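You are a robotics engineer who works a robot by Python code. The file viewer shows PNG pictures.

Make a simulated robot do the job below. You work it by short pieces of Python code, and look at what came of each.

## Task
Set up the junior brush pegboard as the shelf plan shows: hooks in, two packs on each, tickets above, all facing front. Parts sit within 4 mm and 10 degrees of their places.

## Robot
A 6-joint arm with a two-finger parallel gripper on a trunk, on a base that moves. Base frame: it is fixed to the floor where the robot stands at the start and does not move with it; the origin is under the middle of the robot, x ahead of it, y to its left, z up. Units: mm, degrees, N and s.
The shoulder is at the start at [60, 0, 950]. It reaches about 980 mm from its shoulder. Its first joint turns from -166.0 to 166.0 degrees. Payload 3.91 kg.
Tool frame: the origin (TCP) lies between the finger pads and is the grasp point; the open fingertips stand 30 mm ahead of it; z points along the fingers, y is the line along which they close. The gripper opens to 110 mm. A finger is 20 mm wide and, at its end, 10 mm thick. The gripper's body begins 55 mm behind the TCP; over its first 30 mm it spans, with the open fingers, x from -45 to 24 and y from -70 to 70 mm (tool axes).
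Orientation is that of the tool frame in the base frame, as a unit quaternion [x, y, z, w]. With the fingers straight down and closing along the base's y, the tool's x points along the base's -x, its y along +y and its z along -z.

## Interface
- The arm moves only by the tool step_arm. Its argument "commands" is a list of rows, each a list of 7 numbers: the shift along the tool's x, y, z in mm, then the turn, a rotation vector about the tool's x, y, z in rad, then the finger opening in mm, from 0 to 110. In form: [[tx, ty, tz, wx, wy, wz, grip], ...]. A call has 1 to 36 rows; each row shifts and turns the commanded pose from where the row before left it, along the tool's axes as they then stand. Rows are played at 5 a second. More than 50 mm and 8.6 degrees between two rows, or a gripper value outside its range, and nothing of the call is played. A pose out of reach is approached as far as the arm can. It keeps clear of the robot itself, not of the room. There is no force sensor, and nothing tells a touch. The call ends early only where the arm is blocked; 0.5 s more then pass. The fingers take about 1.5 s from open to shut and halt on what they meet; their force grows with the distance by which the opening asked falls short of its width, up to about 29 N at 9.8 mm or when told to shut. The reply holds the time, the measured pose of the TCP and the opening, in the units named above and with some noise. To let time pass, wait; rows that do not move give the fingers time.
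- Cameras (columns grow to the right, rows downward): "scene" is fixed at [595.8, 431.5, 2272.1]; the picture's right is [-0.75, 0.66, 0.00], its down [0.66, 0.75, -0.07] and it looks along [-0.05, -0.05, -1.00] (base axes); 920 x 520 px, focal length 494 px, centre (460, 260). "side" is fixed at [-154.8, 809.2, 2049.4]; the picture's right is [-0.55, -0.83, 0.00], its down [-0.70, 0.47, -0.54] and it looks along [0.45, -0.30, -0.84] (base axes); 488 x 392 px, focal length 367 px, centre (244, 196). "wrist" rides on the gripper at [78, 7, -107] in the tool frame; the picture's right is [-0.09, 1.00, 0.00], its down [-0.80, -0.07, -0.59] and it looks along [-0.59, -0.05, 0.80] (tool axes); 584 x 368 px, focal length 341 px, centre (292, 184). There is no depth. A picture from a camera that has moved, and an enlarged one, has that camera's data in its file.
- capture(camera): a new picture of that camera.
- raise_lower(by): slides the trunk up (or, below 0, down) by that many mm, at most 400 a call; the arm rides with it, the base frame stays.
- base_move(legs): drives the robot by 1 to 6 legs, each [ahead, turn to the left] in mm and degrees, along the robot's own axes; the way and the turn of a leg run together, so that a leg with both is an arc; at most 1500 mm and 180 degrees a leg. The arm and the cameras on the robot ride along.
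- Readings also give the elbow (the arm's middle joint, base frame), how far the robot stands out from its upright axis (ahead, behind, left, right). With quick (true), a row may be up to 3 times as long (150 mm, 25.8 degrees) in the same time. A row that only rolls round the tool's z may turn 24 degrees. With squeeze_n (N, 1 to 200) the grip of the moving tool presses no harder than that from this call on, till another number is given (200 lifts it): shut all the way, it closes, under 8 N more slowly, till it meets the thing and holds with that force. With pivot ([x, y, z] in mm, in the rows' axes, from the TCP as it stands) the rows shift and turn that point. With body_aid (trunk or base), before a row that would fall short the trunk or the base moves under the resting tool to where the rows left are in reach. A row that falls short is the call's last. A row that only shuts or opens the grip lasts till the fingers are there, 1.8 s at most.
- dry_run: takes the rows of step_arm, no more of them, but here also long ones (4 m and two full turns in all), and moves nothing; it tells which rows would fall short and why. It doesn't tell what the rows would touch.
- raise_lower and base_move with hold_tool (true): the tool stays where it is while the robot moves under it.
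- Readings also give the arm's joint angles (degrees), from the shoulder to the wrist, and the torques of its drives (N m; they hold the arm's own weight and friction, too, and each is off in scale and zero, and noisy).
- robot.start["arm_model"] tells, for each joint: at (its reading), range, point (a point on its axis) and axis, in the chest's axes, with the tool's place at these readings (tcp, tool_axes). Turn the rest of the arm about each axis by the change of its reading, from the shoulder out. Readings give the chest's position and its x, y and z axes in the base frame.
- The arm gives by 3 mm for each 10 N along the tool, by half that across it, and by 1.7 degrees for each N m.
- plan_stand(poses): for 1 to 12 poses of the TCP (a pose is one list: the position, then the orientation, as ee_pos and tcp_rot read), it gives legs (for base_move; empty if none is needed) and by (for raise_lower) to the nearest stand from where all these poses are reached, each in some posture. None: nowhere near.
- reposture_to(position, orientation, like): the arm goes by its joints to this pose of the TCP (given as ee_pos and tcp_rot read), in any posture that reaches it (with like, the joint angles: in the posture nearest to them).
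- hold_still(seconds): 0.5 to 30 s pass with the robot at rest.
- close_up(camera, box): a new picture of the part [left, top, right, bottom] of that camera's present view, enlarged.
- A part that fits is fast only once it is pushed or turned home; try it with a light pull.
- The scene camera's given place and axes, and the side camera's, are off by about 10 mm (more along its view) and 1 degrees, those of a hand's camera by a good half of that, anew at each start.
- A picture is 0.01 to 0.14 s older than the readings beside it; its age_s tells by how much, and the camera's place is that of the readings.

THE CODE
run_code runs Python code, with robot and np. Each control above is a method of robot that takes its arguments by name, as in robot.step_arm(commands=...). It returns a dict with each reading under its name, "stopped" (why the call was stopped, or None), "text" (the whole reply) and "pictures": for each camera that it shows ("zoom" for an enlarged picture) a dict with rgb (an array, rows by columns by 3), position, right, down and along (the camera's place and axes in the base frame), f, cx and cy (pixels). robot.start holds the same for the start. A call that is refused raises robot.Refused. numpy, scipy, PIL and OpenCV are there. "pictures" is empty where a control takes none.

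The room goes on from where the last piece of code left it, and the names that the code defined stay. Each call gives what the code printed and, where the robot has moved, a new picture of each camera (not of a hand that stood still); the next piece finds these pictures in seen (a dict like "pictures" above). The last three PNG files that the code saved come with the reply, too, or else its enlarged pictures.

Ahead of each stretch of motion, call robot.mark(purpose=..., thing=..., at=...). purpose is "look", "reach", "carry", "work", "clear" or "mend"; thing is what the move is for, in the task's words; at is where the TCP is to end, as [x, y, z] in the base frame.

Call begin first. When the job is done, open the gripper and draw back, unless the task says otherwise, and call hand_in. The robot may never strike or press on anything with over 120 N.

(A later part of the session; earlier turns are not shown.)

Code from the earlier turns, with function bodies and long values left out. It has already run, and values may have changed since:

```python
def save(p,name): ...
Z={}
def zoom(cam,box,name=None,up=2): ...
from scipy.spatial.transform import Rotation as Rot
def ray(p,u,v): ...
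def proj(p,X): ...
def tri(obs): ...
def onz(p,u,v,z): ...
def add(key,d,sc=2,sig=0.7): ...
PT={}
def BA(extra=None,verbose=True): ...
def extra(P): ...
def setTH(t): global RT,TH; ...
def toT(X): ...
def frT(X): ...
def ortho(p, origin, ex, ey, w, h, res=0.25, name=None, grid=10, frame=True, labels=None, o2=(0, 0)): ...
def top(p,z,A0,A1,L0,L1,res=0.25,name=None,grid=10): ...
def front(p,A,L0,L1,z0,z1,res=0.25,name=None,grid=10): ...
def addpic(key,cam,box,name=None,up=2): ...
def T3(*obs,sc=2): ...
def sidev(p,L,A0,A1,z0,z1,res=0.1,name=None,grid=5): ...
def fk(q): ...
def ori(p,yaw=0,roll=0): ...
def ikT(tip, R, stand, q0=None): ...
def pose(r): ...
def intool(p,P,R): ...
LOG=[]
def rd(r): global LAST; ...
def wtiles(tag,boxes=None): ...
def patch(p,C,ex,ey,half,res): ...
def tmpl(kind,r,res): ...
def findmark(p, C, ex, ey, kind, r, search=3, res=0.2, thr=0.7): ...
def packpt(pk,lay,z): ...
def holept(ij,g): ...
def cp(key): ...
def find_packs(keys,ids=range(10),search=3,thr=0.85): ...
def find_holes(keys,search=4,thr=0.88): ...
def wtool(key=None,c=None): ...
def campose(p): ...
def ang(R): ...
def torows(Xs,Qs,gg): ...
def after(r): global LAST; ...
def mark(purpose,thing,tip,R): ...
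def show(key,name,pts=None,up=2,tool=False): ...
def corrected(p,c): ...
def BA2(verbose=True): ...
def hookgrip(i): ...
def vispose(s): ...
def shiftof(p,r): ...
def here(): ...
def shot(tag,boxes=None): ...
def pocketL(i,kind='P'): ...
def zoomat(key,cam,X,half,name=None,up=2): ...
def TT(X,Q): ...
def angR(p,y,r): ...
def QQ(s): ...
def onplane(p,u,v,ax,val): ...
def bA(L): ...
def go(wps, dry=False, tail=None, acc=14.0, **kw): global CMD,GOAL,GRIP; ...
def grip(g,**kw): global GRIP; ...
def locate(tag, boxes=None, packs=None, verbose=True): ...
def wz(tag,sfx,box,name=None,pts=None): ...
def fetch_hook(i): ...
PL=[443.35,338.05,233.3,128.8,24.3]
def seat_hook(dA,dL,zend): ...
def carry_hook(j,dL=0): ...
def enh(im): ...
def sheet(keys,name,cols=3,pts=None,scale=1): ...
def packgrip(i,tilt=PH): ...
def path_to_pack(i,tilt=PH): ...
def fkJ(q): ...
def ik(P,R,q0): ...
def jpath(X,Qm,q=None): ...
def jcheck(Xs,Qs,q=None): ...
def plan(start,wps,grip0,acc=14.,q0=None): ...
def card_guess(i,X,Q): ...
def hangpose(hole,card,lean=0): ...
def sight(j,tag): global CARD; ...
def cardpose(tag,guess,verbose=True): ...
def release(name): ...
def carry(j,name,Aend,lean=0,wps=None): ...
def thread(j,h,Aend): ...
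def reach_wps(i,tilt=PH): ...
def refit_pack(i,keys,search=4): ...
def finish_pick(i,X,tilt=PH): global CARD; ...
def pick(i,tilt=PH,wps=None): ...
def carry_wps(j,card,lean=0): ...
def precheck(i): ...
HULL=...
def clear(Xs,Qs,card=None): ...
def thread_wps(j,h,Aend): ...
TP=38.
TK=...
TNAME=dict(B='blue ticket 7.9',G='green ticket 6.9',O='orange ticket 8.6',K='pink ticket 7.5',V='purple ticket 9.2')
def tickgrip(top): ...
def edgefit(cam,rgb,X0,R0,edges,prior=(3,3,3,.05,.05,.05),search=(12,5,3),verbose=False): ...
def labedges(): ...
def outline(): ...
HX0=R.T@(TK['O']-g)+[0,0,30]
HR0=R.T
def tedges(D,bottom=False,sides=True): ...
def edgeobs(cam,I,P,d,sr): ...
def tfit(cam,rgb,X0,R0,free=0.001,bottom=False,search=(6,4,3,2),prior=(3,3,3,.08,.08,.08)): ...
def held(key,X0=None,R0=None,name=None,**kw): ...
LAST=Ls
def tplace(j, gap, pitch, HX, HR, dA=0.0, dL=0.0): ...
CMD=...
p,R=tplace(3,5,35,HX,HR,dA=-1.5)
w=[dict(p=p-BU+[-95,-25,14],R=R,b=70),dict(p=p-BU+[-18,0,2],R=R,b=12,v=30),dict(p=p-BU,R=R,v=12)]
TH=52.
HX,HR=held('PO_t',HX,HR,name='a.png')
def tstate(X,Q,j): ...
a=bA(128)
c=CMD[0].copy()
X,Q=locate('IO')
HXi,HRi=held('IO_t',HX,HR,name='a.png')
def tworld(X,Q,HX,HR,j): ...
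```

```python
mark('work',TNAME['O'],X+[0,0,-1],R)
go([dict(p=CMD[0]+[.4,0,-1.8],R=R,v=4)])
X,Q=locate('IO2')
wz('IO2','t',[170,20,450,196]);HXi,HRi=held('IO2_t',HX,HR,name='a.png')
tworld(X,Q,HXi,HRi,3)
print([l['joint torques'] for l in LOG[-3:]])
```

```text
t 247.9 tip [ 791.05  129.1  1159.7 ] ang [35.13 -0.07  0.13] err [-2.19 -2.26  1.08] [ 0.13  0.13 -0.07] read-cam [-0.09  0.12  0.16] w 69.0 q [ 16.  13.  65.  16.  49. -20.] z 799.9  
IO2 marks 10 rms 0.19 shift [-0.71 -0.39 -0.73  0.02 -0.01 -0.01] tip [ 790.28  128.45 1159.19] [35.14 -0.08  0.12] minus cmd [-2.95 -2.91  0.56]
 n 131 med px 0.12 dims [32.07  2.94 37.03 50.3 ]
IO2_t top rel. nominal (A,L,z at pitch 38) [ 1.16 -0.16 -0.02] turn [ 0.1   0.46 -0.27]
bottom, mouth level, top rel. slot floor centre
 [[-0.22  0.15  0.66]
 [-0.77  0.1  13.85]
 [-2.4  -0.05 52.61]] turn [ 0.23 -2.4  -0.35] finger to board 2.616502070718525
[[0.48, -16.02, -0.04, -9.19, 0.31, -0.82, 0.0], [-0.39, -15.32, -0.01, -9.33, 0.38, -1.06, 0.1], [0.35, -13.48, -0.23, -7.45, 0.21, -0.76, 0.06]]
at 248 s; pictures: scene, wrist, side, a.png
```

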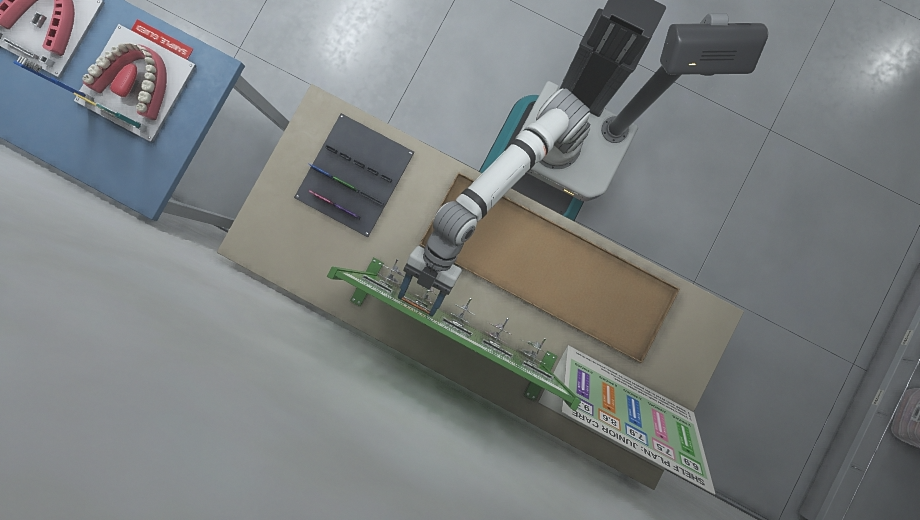

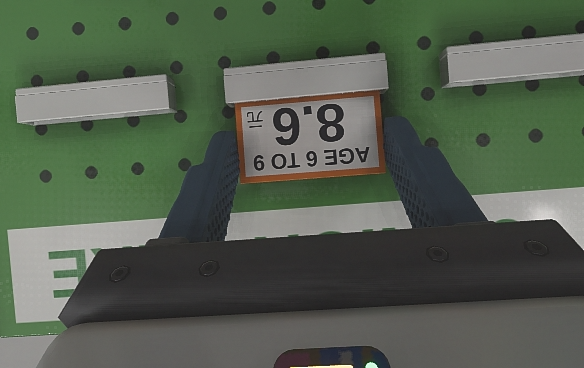

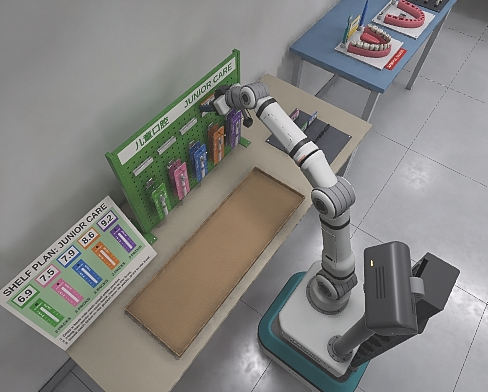

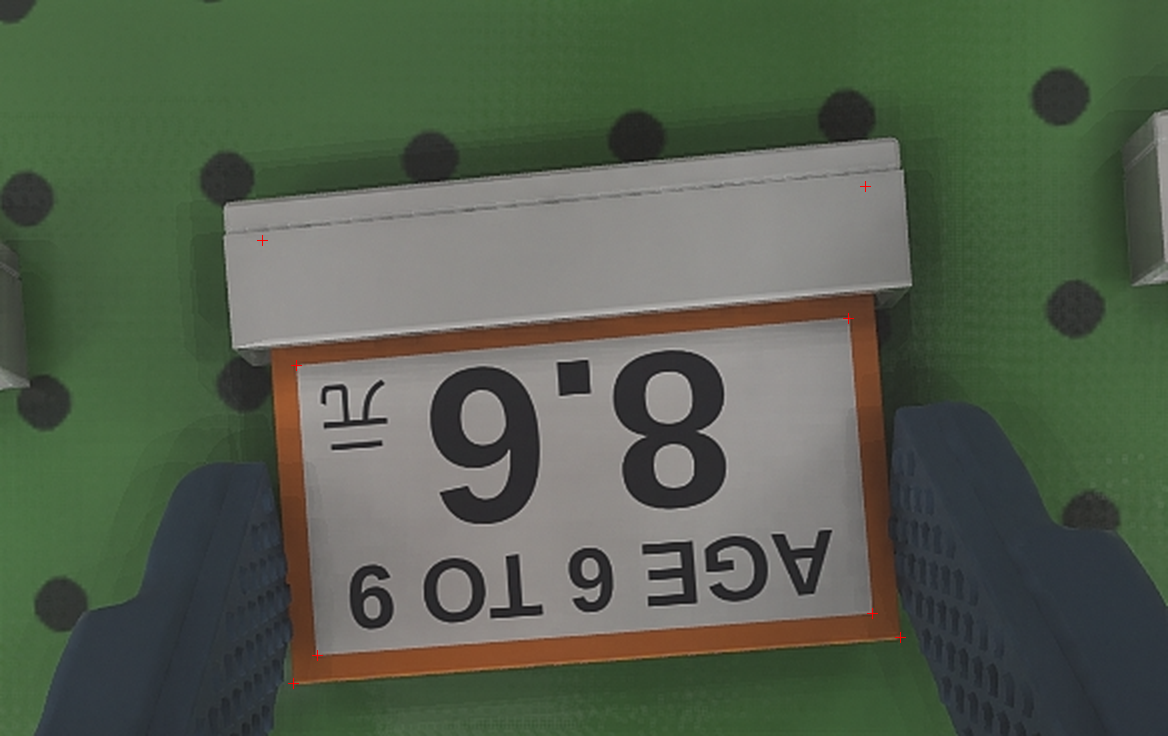

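```python
def rel(key,HXk,HRk,pts,A):
    c=wtool(key)
    for nm,u,v in pts:
        o,d=ray(c,u/2,v/2);o=(o-HXk)@HRk;d=d@HRk;print(' ',nm,o+d*(A-o[0])/d[0])
a,b=held('GO_0')
for A in(-3.5,):
    rel('GO_0',a,b,[('top r',181,316),('top l',979,246),('bot r',173,177),('bot l',969,105)],A)
a,b=held('IO2_t',HX,HR)
rel('IO2_t',a,b,[('top r',233,347),('top l',912,286),('line r',224,234),('line l',904,170),('bot r',223,204),('bot l',899,138)],-3.0)
```

```text
n 131 med px 0.05 dims [32.07  2.94 37.03 50.3 ]
GO_0 top rel. nominal (A,L,z at pitch 38) [ 1.06 -0.11 -0.03] turn [ 0.04  0.08 -0.43]
  top r [ -3.5  -37.99 -37.95]
  top l [ -3.5   39.66 -37.98]
  bot r [ -3.5  -37.83 -51.76]
  bot l [ -3.5   39.82 -51.69]
 n 131 med px 0.12 dims [32.07  2.94 37.03 50.3 ]
IO2_t top rel. nominal (A,L,z at pitch 38) [ 1.16 -0.16 -0.02] turn [ 0.1   0.46 -0.27]
  top r [ -3.   -38.67 -39.01]
  top l [ -3.    38.64 -39.21]
  line r [ -3.   -38.8  -52.14]
  line l [ -3.    38.78 -52.35]
  bot r [ -3.   -38.68 -55.62]
  bot l [ -3.    38.51 -56.02]
at 248 s; pictures: none, as the robot has not moved
```

```python
def matcheck(name,ns):
    zoomat('scm','scene',[630,-270,830],48,None,1);show('scm',name,[PT[n+s] for n in ns for s in('fl','fr')],up=1)
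matcheck('a.png','GBVK')
BT=np.array([-2.2,-2.9,-2.6]);PROT=5.0
def toticket(n,dry=False):
    g,R=tickgrip(TK[n]+[0,0,.4]);c=CMD[0];pre=g-20*R[:,2]-BT
    out=[dict(p=c+[-22,0,4],R=CMD[1],b=10,v=20),dict(p=c+[-110,-25,-5],R=CMD[1],b=60)]
    w=out+[dict(p=pre-60*R[:,2]+[0,0,25],R=R,b=55),dict(p=pre,R=R,v=26)]
    if dry:
        Xs,Qs,o=go(w,dry=True);clear(Xs,Qs);print(Xs.round(0).astype(int).tolist())
    return w,g,R
w,g,R=toticket('G',True)
```

```text
joints min [  15.   -2.   65.   16.   47. -100.    0.] max [ 66.  30.  97.  63.  57. -19.   0.] step [5. 5. 6. 6. 2. 8. 0.] end [  63.   30.   89.   63.   52. -100.    0.] rows 19
every row is in reach
hand min z [1139, 1140, 1142, 1138, 1129, 1111, 1090, 1069, 1048, 1026, 1005, 984, 963, 942, 920, 897, 870, 847, 831, 824] 
   max A [799, 789, 767, 733, 699, 677, 663, 651, 638, 625, 613, 600, 588, 575, 563, 554, 559, 572, 584, 589]
[[793, 131, 1159], [783, 131, 1160], [761, 128, 1162], [727, 119, 1158], [693, 101, 1149], [671, 74, 1130], [657, 43, 1109], [645, 12, 1087], [632, -18, 1065], [620, -49, 1043], [607, -80, 1021], [594, -111, 999], [582, -142, 977], [569, -173, 955], [556, -203, 933], [548, -232, 909], [553, -248, 882], [566, -253, 858], [578, -253, 842], [583, -253, 835]]
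at 248 s; pictures: scene, wrist, side, a.png
```

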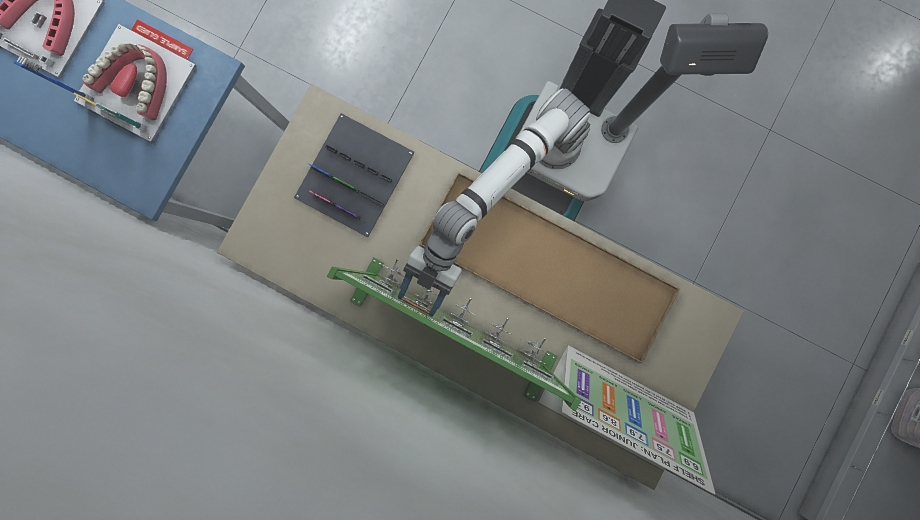

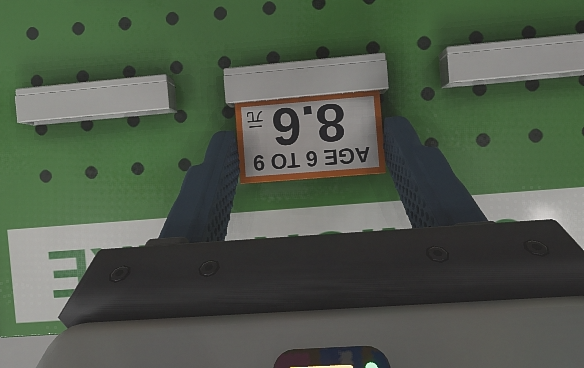

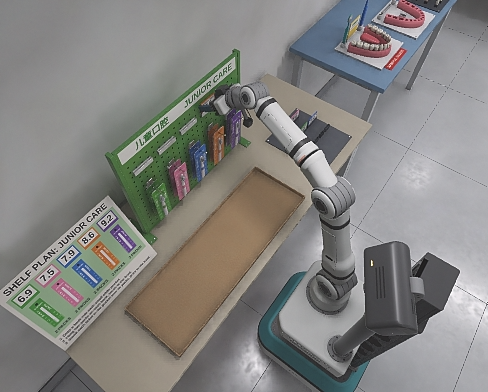

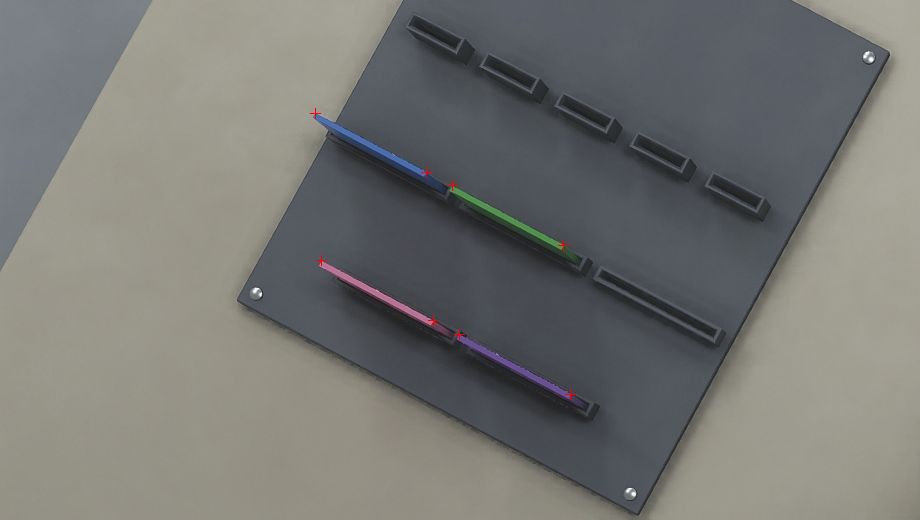

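```python
PROT=5.5
def release(n):
    mark('clear',TNAME[n],here()[0],CMD[1]);grip(75)
    print('opened',LAST['gripper_width'])
def lookticket(n):
    # ticket n as the hand camera sees it, in the tool frame; gives the shift that brings it to the grip place
    X,Q=here();X0=Q.T@(TK[n]+[0,0,.6]-X)+[0,0,30];u,v=proj(wtool(),X0+Q.T@[0,0,-20])
    shot('T'+n,[[u-110,v-69,u+110,v+69]]);k='T'+n+'_0'
    a,b=tfit(wtool(k),Z[k]['rgb'],X0,Q.T,search=(10,6,3,2));show(k,'a.png',a+outline()@b.T,tool=True)
    d=Q@(a-HX0)-[.9,0,0];print('ticket top',X+Q@(a-[0,0,30]),'model',TK[n],'turn',np.degrees(Rot.from_matrix(Q@b).as_rotvec()),'move',d);return d
w,g,R=toticket('G')
release('O')
mark('reach',TNAME['G'],g,R);go(w)
d=lookticket('G')
zoomat('sd','side',[793,128,1150],22,'b.png',2)
```

```text
t 248.7 tip [ 792.14  129.1  1157.34] ang [35.15  0.04  0.1 ] err [-1.09 -2.26 -1.29] [0.1  0.15 0.04] read-cam [ 0.48  0.07 -0.48] w 75.0 q [ 16.  13.  65.  16.  49. -20.] z 799.8  
opened 75.0
t 252.9 tip [ 581.56 -254.58  833.05] ang [37.84  0.18 -0.16] err [-2.25 -1.27 -2.29] [-0.16 -0.16  0.18] read-cam [-0.35 -0.62 -0.2 ] w 75.0 q [  63.   30.   90.   63.   52. -101.] z 799.9  
 n 131 med px 0.05 dims [32.07  2.94 37.03 50.3 ]
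ticket top [ 597.02 -256.02  836.79] model [ 596.52 -256.22  836.9 ] turn [ 0.11  0.14 -0.11] move [ 15.45  -1.48 -13.13]
at 253 s; pictures: scene, wrist, side, a.png, b.png
```

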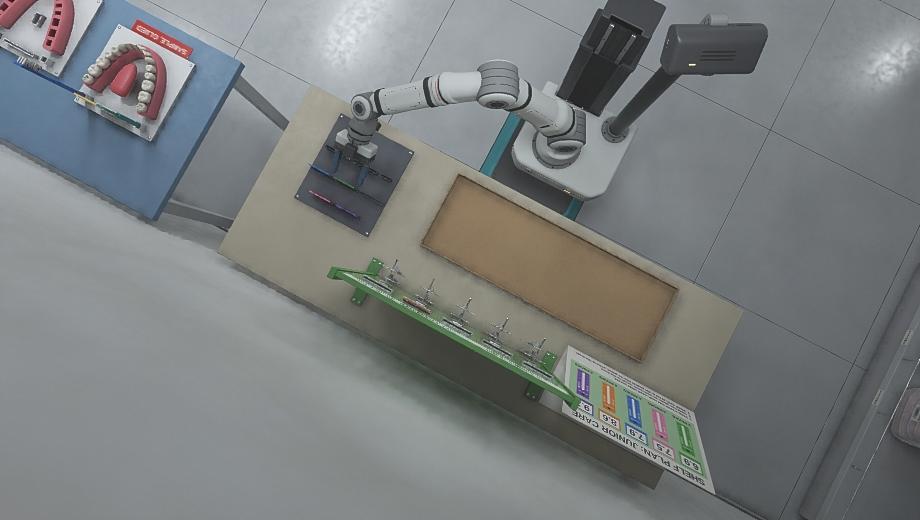

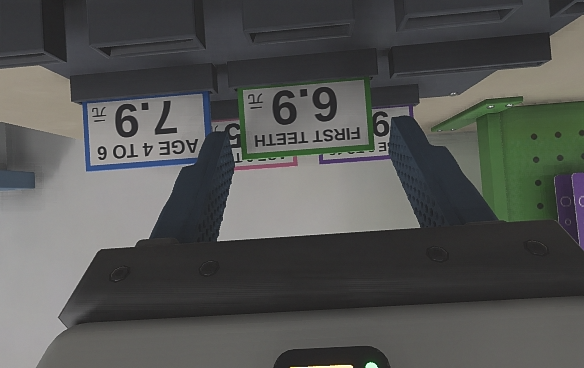

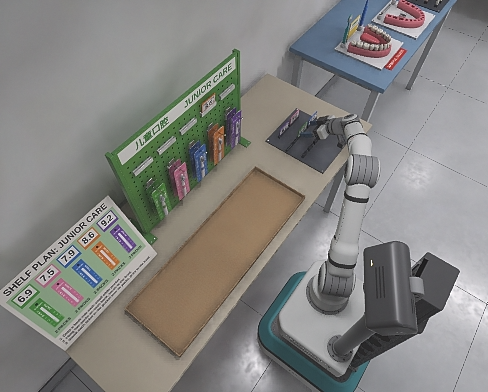

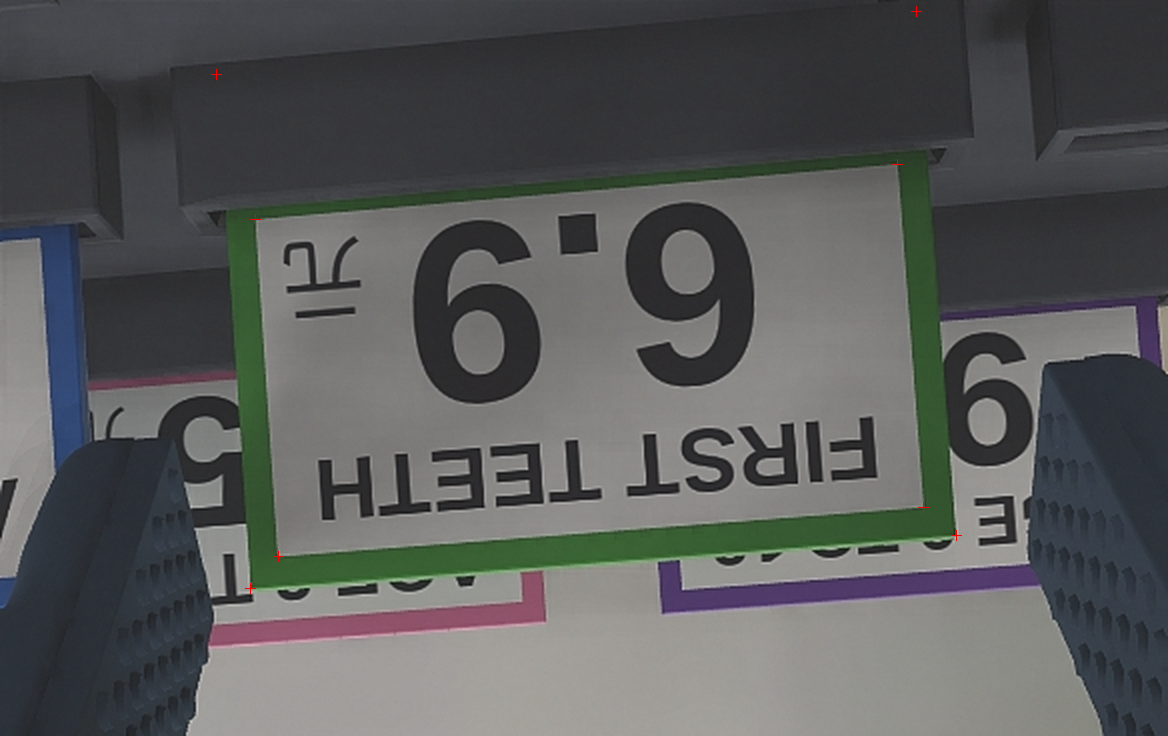

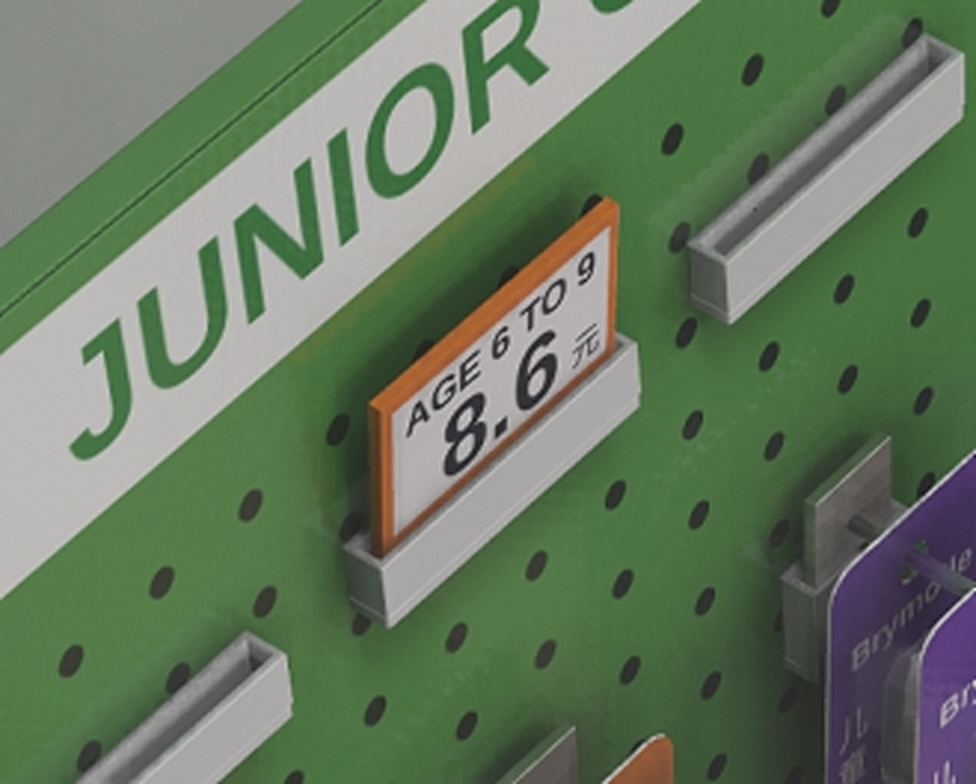

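```python
def takeit(n,d):
    global HX,HR
    d=d*[1,.7,1]+[.3,0,0];go([dict(p=CMD[0]+d,R=CMD[1],v=16)]);grip(0,squeeze_n=20)
    shot('G'+n,[[185,32,435,190]]);HX,HR=held('G'+n+'_0',HX0+ori(TP).T@[.9,0,0],HR0,name='a.png',search=(10,6,3,2))
    X,Q=here();print('top in table',X+Q@(HX-[0,0,30]))
BU=np.array([-2.3,-2.9,-2.2])
def topocket(j,dry=False):
    p,R=tplace(j,5,35,HX,HR,dA=-1.2,dL=.3);c=CMD[0];p=p-BU
    w=[dict(p=c+[0,0,22],R=CMD[1],v=14,b=3),dict(p=c+[-8,0,110],R=CMD[1],b=60),dict(p=p+[-115,-35,8],R=R,b=80),dict(p=p+[-18,0,2],R=R,b=12,v=30),dict(p=p,R=R,v=12)]
    if dry:
        Xs,Qs,o=go(w,dry=True);clear(Xs,Qs);print(Xs.round(0).astype(int).tolist())
    return w
takeit('G',d)
w=topocket(0,True)
```

```text
t 253.9 tip [ 599.23 -256.06  818.96] ang [37.83  0.18 -0.28] err [-0.33 -1.71 -3.24] [-0.28 -0.17  0.18] read-cam [ 0.22  0.37 -0.32] w 75.0 q [  62.   32.   89.   64.   50. -101.] z 799.9  
t 254.7 tip [ 598.26 -256.1   820.59] ang [38.01  0.28  0.2 ] err [-1.29 -1.74 -1.61] [0.2  0.01 0.28] read-cam [ 0.22 -0.15 -0.07] w 69.1 q [  62.   32.   88.   64.   51. -100.] z 799.9  
 n 131 med px 0.07 dims [32.07  2.94 37.03 50.3 ]
GG_0 top rel. nominal (A,L,z at pitch 38) [-0.49 -0.11 -0.69] turn [-0.19 -0.06 -0.19]
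top in table [ 596.93 -256.28  836.77]
joints min [ -23.  -11.   54.  -24.   38. -100.    0.] max [ 62.  32. 103.  64.  57.  29.   0.] step [ 7.  5.  6.  9.  3. 11.  0.] end [-22.  19.  54. -22.  57.  26.   0.] rows 27
every row is in reach
hand min z [811, 821, 835, 859, 895, 927, 944, 958, 972, 986, 1000, 1014, 1027, 1041, 1055, 1069, 1083, 1097, 1111, 1125, 1138, 1151, 1161, 1165, 1164, 1162, 1160, 1159] 
   max A [606, 606, 606, 603, 600, 602, 606, 611, 616, 620, 625, 630, 635, 640, 645, 650, 654, 659, 664, 669, 674, 681, 696, 719, 746, 773, 791, 799]
[[600, -254, 822], [600, -254, 832], [599, -254, 846], [597, -254, 870], [594, -252, 907], [595, -228, 938], [600, -192, 956], [605, -154, 971], [609, -117, 985], [614, -79, 999], [619, -42, 1014], [624, -4, 1028], [629, 33, 1042], [634, 71, 1057], [639, 108, 1071], [644, 146, 1086], [649, 183, 1100], [653, 221, 1114], [658, 258, 1129], [663, 296, 1143], [668, 333, 1157], [675, 369, 1171], [690, 401, 1180], [713, 423, 1185], [740, 434, 1184], [767, 444, 1182], [785, 447, 1180], [793, 447, 1179]]
at 255 s; pictures: scene, wrist, side, a.png
```

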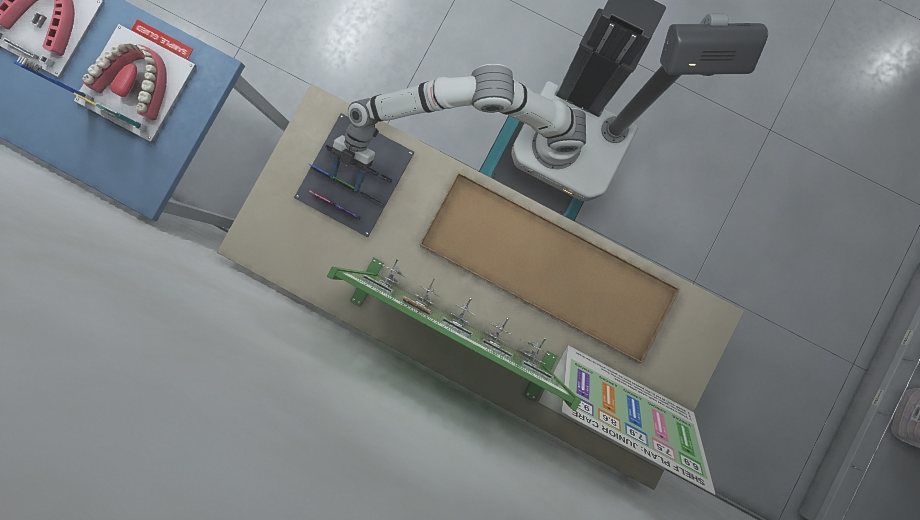

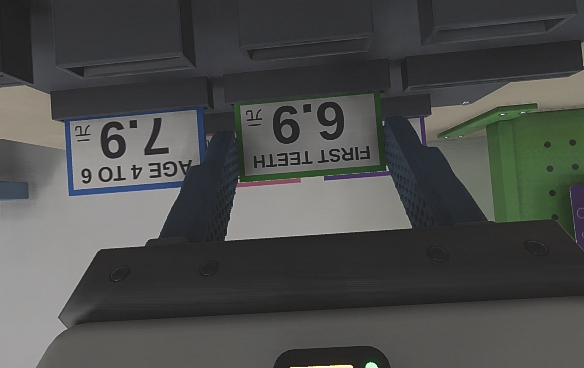

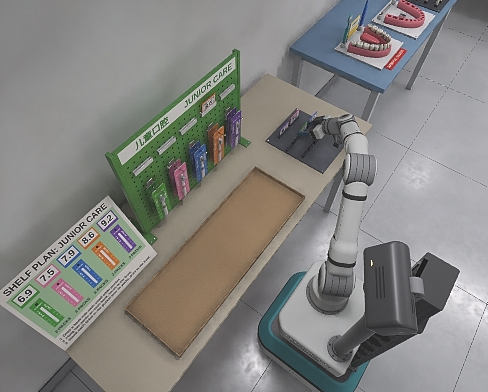

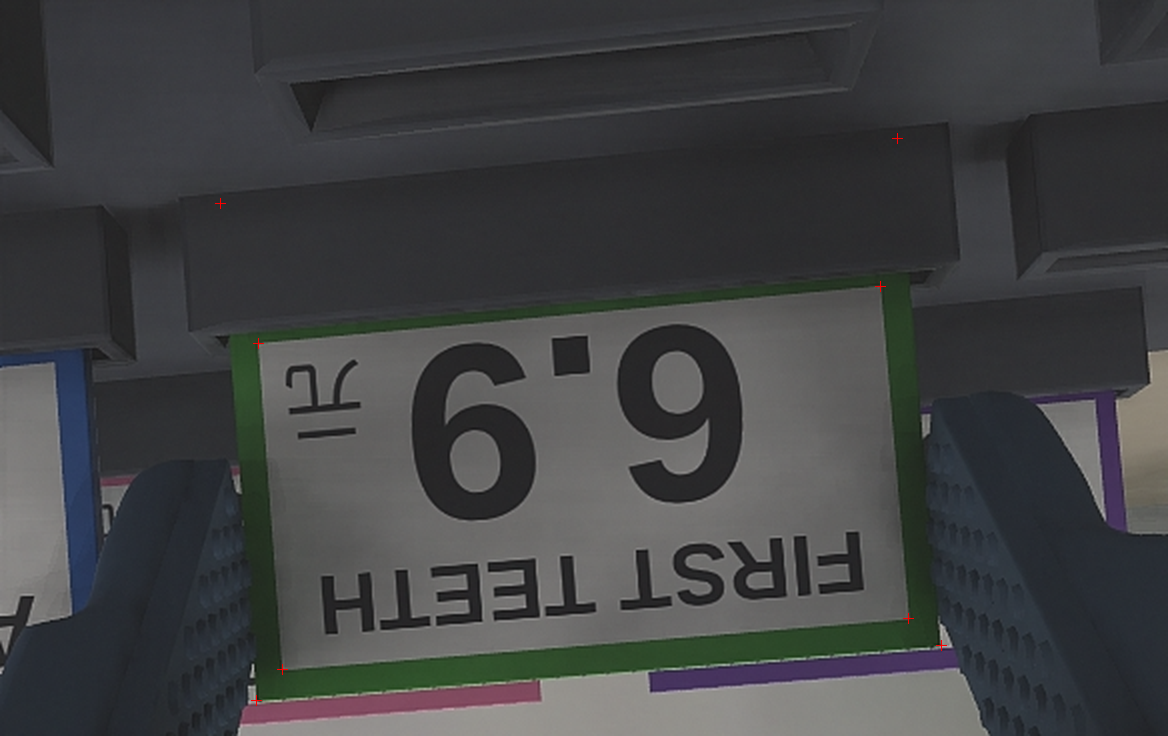

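```python
zoomat('sd','side',[798,470,1170],26,None,2);show('sd','a.png',[frT([bA(L),L,z]) for L in(443,492,500,510) for z in(1150,1180)])
zoomat('sc3','scene',[793,470,1200],22,None,1);show('sc3','b.png',[frT([bA(L),L,z]) for L in(443,492,500,510) for z in(1150,1250)],up=1)
```

```text
at 255 s; pictures: a.png, b.png
```

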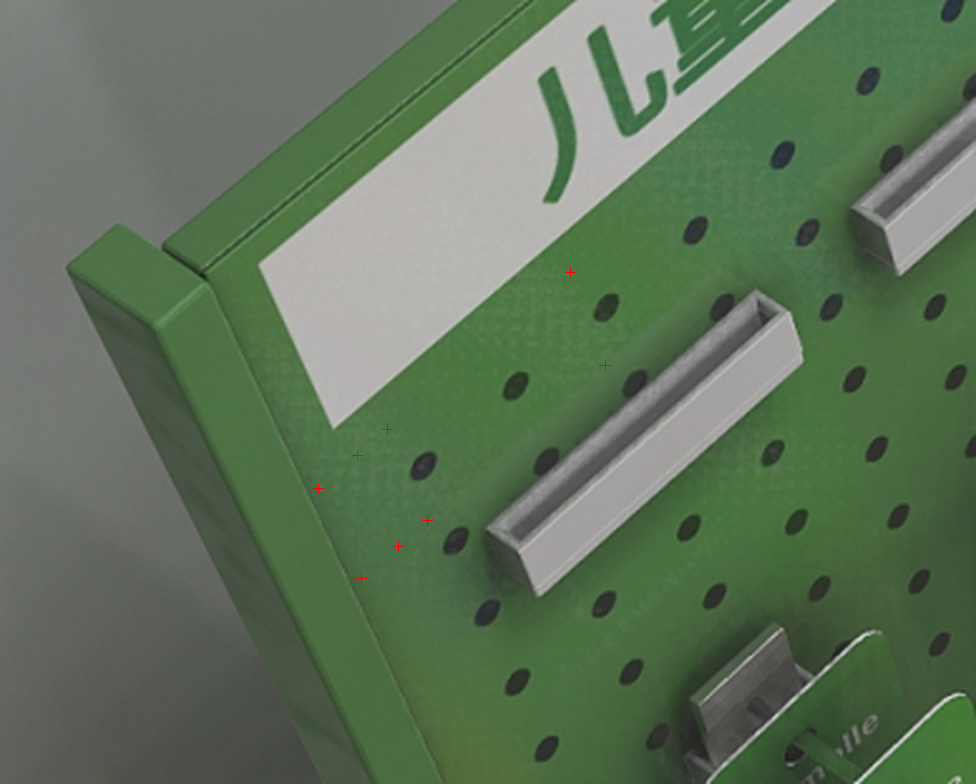

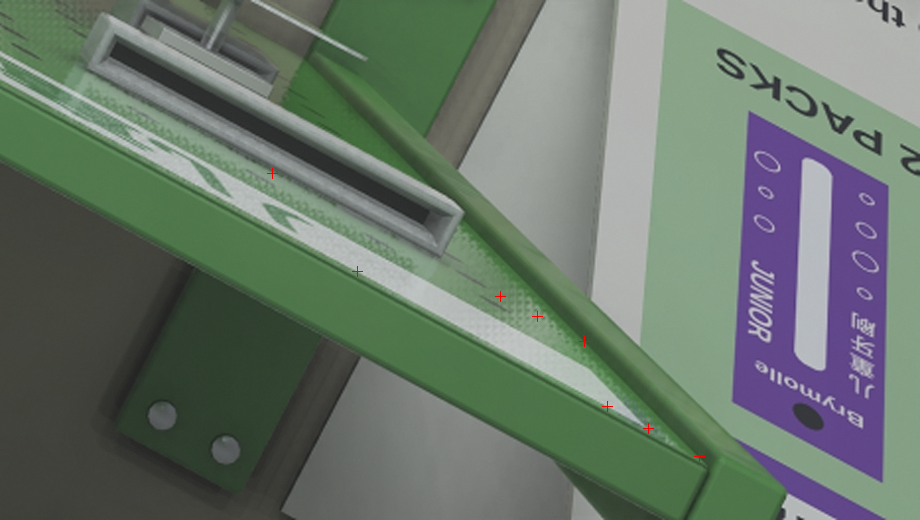

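```python
def topocket(j,pitch=35,dA=-1.2,dry=False):
    p,R=tplace(j,5,pitch,HX,HR,dA=dA,dL=.3);c=CMD[0];p=p-BU
    w=[dict(p=c+[0,0,22],R=CMD[1],v=14,b=3),dict(p=c+[-8,0,110],R=CMD[1],b=60),dict(p=p+[-115,-35,8],R=R,b=80),dict(p=p+[-18,0,2],R=R,b=12,v=30),dict(p=p,R=R,v=12)]
    if dry:
        Xs,Qs,o=go(w,dry=True);clear(Xs,Qs);print(Xs.round(0).astype(int).tolist())
    return w
def tworld(X,Q,HX,HR,j):
    pts=np.array([[1.5,0,-TH],[1.5,0,-TH+13.],[1.5,0,0]]);W=X+(HX-[0,0,30]+pts@HR.T)@Q.T-[bA(PL[j])-5,PL[j]+.1,1124.]
    print('bottom, mouth level, top rel. slot floor centre\n',W,'turn',np.degrees(Rot.from_matrix(Q@HR).as_rotvec()),'finger to board',bA(X[1])-(X-10*Q[:,0])[0]);return W[0]
def pocketpts(j):return np.array([[bA(PL[j])-a,PL[j]+.1+s*38.6,z] for s in(-1,1) for a,z in[(10,1136.7),(0,1136.7),(10,1120.3)]])
def lookpocket(tag,j,y0=0):
    global HXi,HRi,Xv,Qv
    Xv,Qv=locate(tag);k=wz(tag,'t',[165,y0,460,y0+186]);HXi,HRi=held(k,HX,HR)
    show(k,'a.png',list(frT(pocketpts(j)))+list(frT(Xv+(HXi-[0,0,30]+outline()@HRi.T)@Qv.T)))
    zoomat('sc3','scene',[793,PL[j],1150],20,'b.png',1)
    return tworld(Xv,Qv,HXi,HRi,j)
def carry(n,j,pitch=35,dA=-1.2):
    pe,Re=tplace(j,-12.5,pitch,HX,HR);mark('carry',TNAME[n],pe,Re)
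    go(topocket(j,pitch,dA));return lookpocket('P'+n,j)
e=carry('G',0,34.5,-2.)
```

```text
t 260.3 tip [ 793.03  443.65 1179.37] ang [34.68  0.14  0.12] err [ 0.88 -2.99 -0.06] [0.12 0.18 0.14] read-cam [-0.12 -0.58  0.23] w 69.1 q [-22.  18.  55. -22.  56.  26.] z 799.9  
PG marks 3 rms 0.05 shift [-1.05 -0.34 -1.52  0.   -0.    0.  ] tip [ 791.47  442.7  1178.9 ] [34.68  0.14  0.13] minus cmd [-0.68 -3.93 -0.54]
 n 131 med px 0.1 dims [32.07  2.94 37.03 50.3 ]
PG_t top rel. nominal (A,L,z at pitch 38) [-0.45 -0.09 -0.83] turn [-0.21 -0.19 -0.24]
bottom, mouth level, top rel. slot floor centre
 [[-0.33 -0.95 19.04]
 [-1.12 -0.93 32.01]
 [-3.51 -0.88 70.94]] turn [-0.07 -3.51 -0.12] finger to board 2.0903331281618875
at 260 s; pictures: scene, wrist, side, a.png, b.png
```

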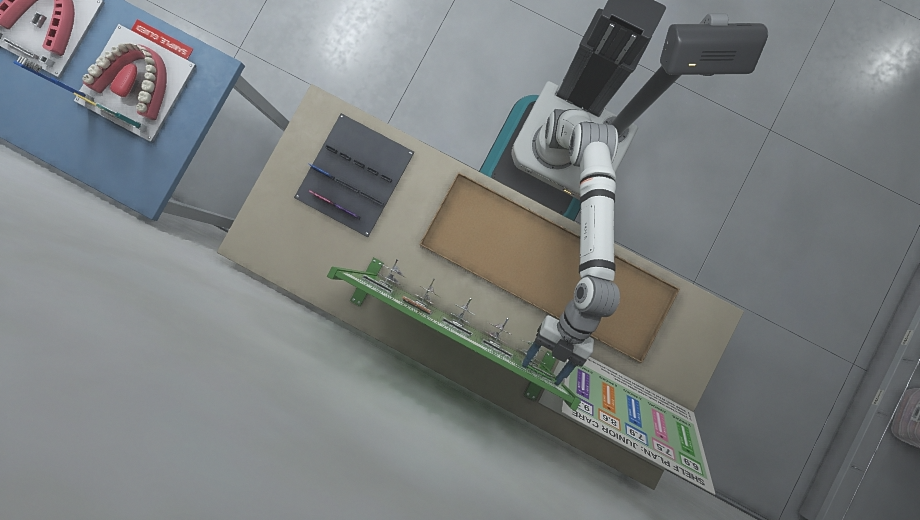

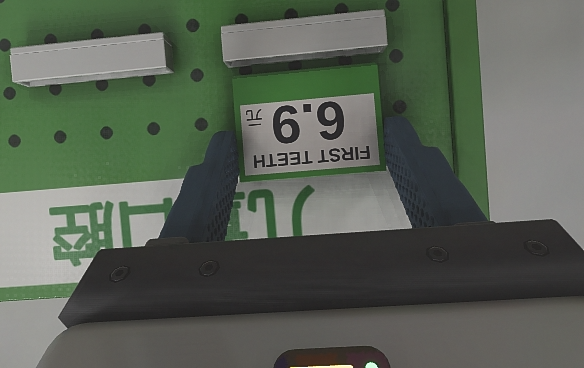

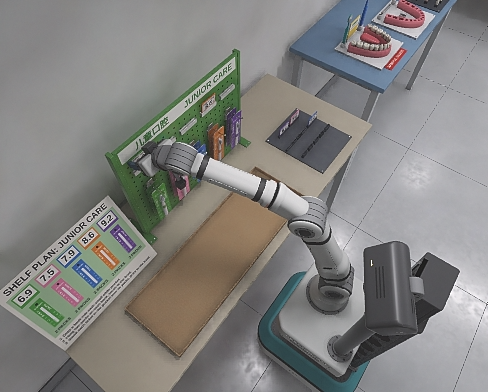

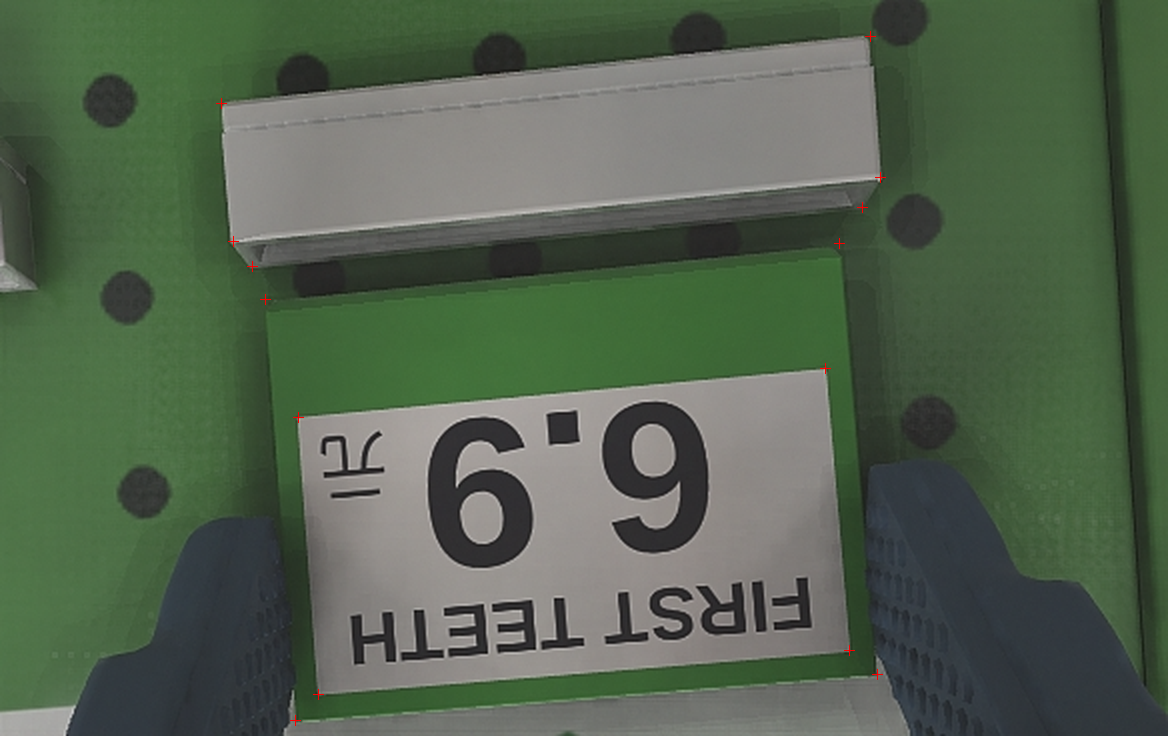

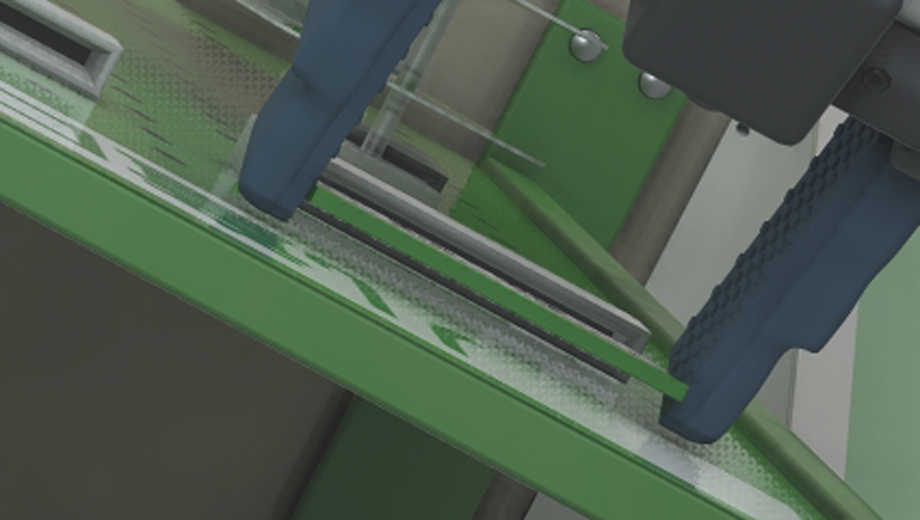

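```python
def lowerit(n,j,e,tA=0.1):
    c=CMD[0].copy();R=CMD[1];dA=tA-e[0];dL=-.65*e[1]
    go([dict(p=c+[dA-.4,dL,-(e[2]-14.5)],R=R,v=6,b=1.5),dict(p=c+[dA,dL,-e[2]-1.0],R=R,v=6)])
    print([l['joint torques'] for l in LOG[-2:]])
    return lookpocket('I'+n,j,15)
e=lowerit('G',0,e+[0,.2,0])
matcheck('c.png','BVK')
```

```text
t 261.3 tip [ 792.24  442.88 1160.28] ang [34.32  0.09  0.18] err [-0.33 -4.25  0.89] [ 0.18 -0.18  0.09] read-cam [ 0.15 -0.25 -0.27] w 69.1 q [-22.  16.  61. -23.  52.  28.] z 799.9  
[[0.65, -18.22, -0.07, -8.64, -0.38, -0.93, 0.04], [0.33, -15.7, -0.07, -7.63, -0.24, -0.37, 0.03]]
IG marks 5 rms 0.18 shift [ 0.18 -0.44 -0.49  0.01  0.   -0.01] tip [ 791.78  443.11 1159.82] [34.33  0.09  0.17] minus cmd [-0.8  -4.01  0.43]
 n 131 med px 0.14 dims [32.07  2.94 37.03 50.3 ]
IG_t top rel. nominal (A,L,z at pitch 38) [-0.28 -0.07 -0.75] turn [-0.22  0.48 -0.36]
bottom, mouth level, top rel. slot floor centre
 [[-0.24 -0.5   0.  ]
 [-0.96 -0.49 12.98]
 [-3.13 -0.46 51.92]] turn [-0.03 -3.19 -0.28] finger to board 1.831299922779749
at 261 s; pictures: scene, wrist, side, a.png, b.png, c.png
```

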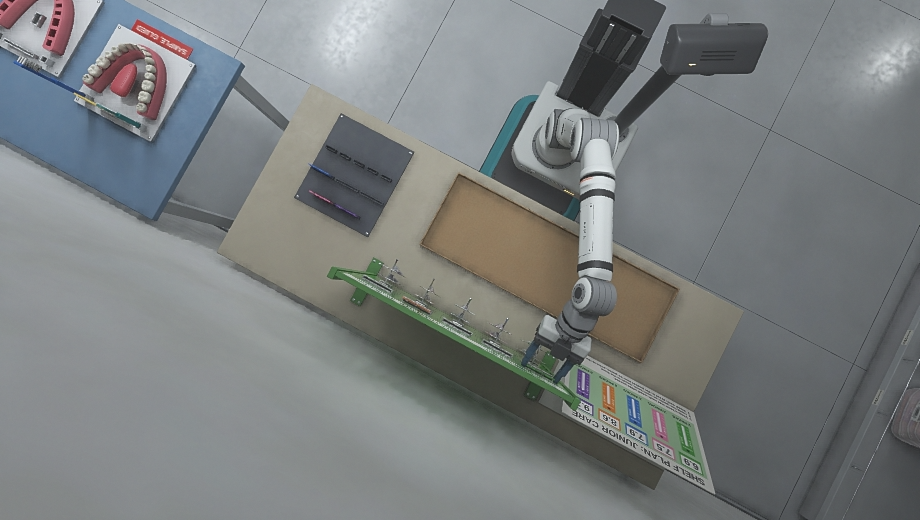

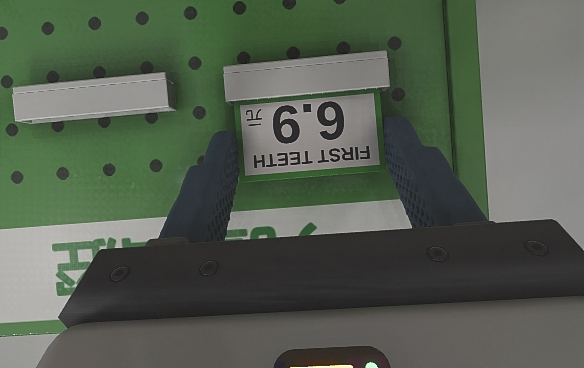

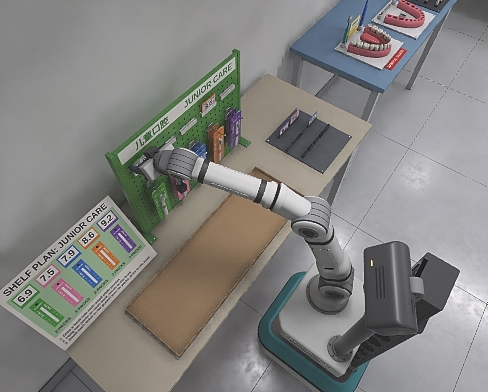

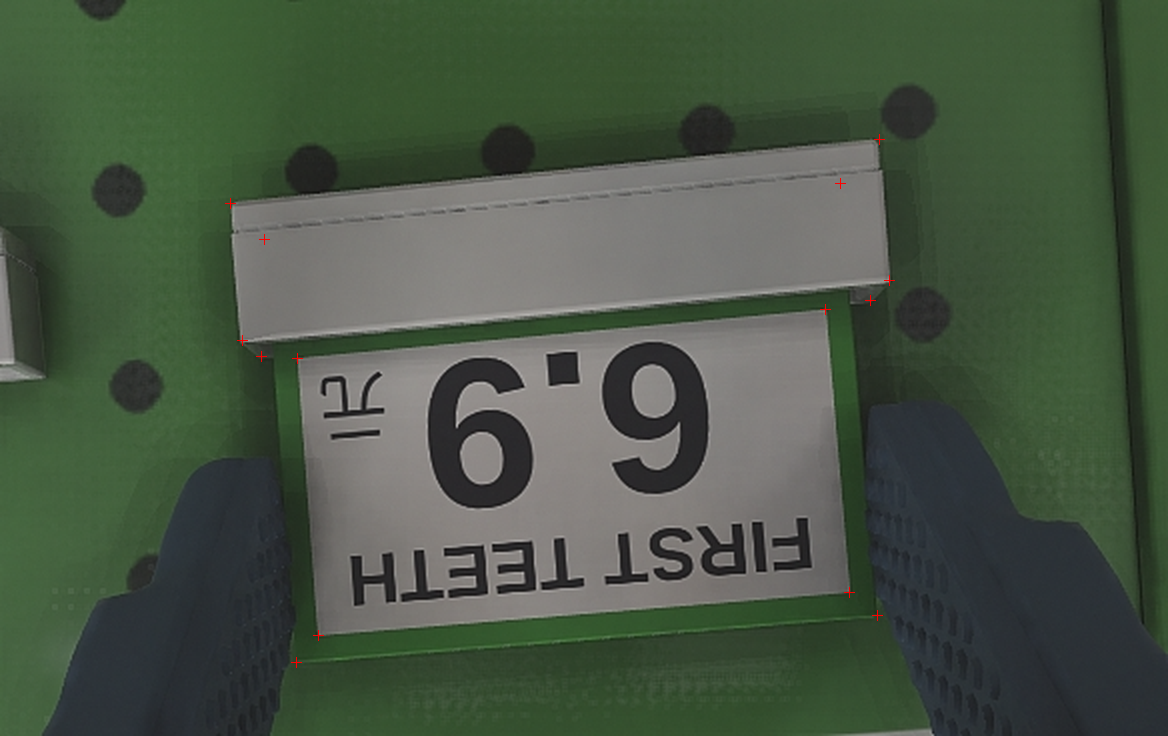

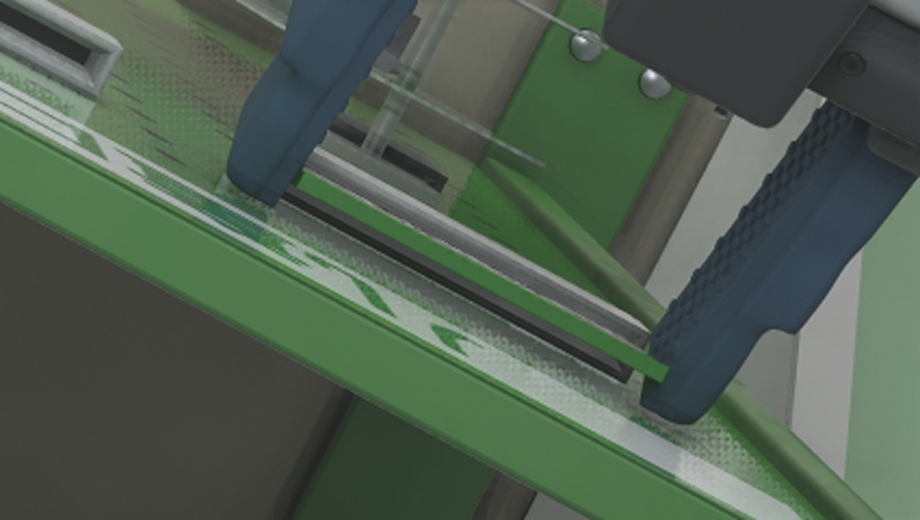

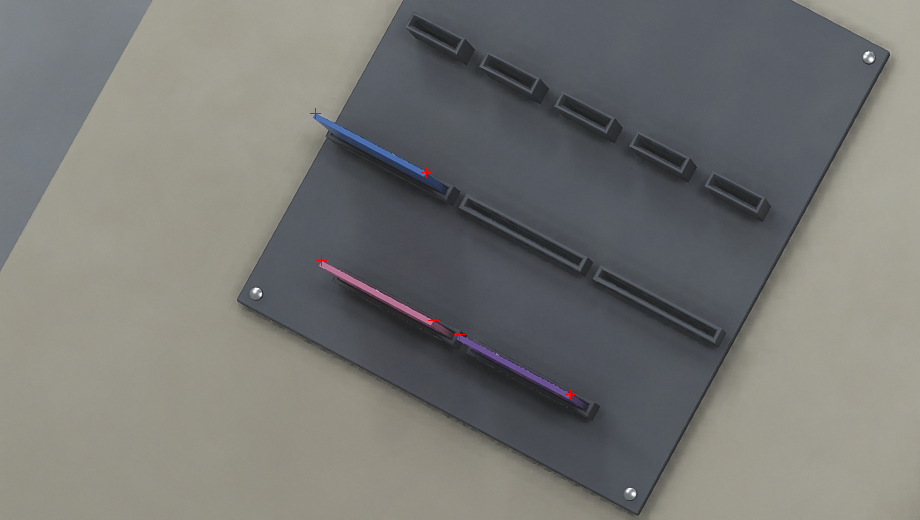

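```python
BT=np.array([-1.6,-1.7,-2.4])
w,g,R=toticket('B');Xs,Qs,o=go(w,dry=True)
W=np.array([X-30*Q[:,2]+HULL@Q.T for X,Q in zip(Xs,Qs)]);m=(W[...,2]<1075)&(W[...,1]>-60);print('max A low',W[...,0][m].max(),'min z',W[...,2].min())
assert W[...,0][m].max()<700
release('G')
mark('reach',TNAME['B'],g,R);go(w)
d=lookticket('B')
zoomat('sd','side',[793,443,1150],22,'b.png',2)
```

```text
joints min [-24. -13.  60. -26.  34. -93.   0.] max [ 69.  41. 109.  57.  63.  32.   0.] step [ 7.  6.  8. 10.  3. 13.  0.] end [ 67.  41.  70.  57.  59. -93.   0.] rows 27
every row is in reach
max A low 635.4874619164665 min z 823.8336019822002
t 262.2 tip [ 792.31  443.84 1158.31] ang [34.87  0.17 -0.08] err [-0.26 -3.28 -1.09] [-0.08  0.37  0.17] read-cam [-0.02 -0.11 -0.25] w 75.3 q [-22.  16.  60. -23.  52.  28.] z 799.8  
opened 75.3
t 268.1 tip [ 579.29 -342.84  832.68] ang [37.9   0.06 -0.19] err [-3.73 -2.52 -2.45] [-0.19 -0.1   0.06] read-cam [-0.4   0.04 -0.37] w 75.3 q [ 67.  41.  70.  58.  59. -94.] z 799.9  
 n 131 med px 0.06 dims [32.07  2.94 37.03 50.3 ]
ticket top [ 596.77 -341.5   837.29] model [ 596.33 -342.02  836.9 ] turn [-0.1   0.29 -0.19] move [ 17.45   1.28 -12.27]
at 268 s; pictures: scene, wrist, side, a.png, b.png
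```

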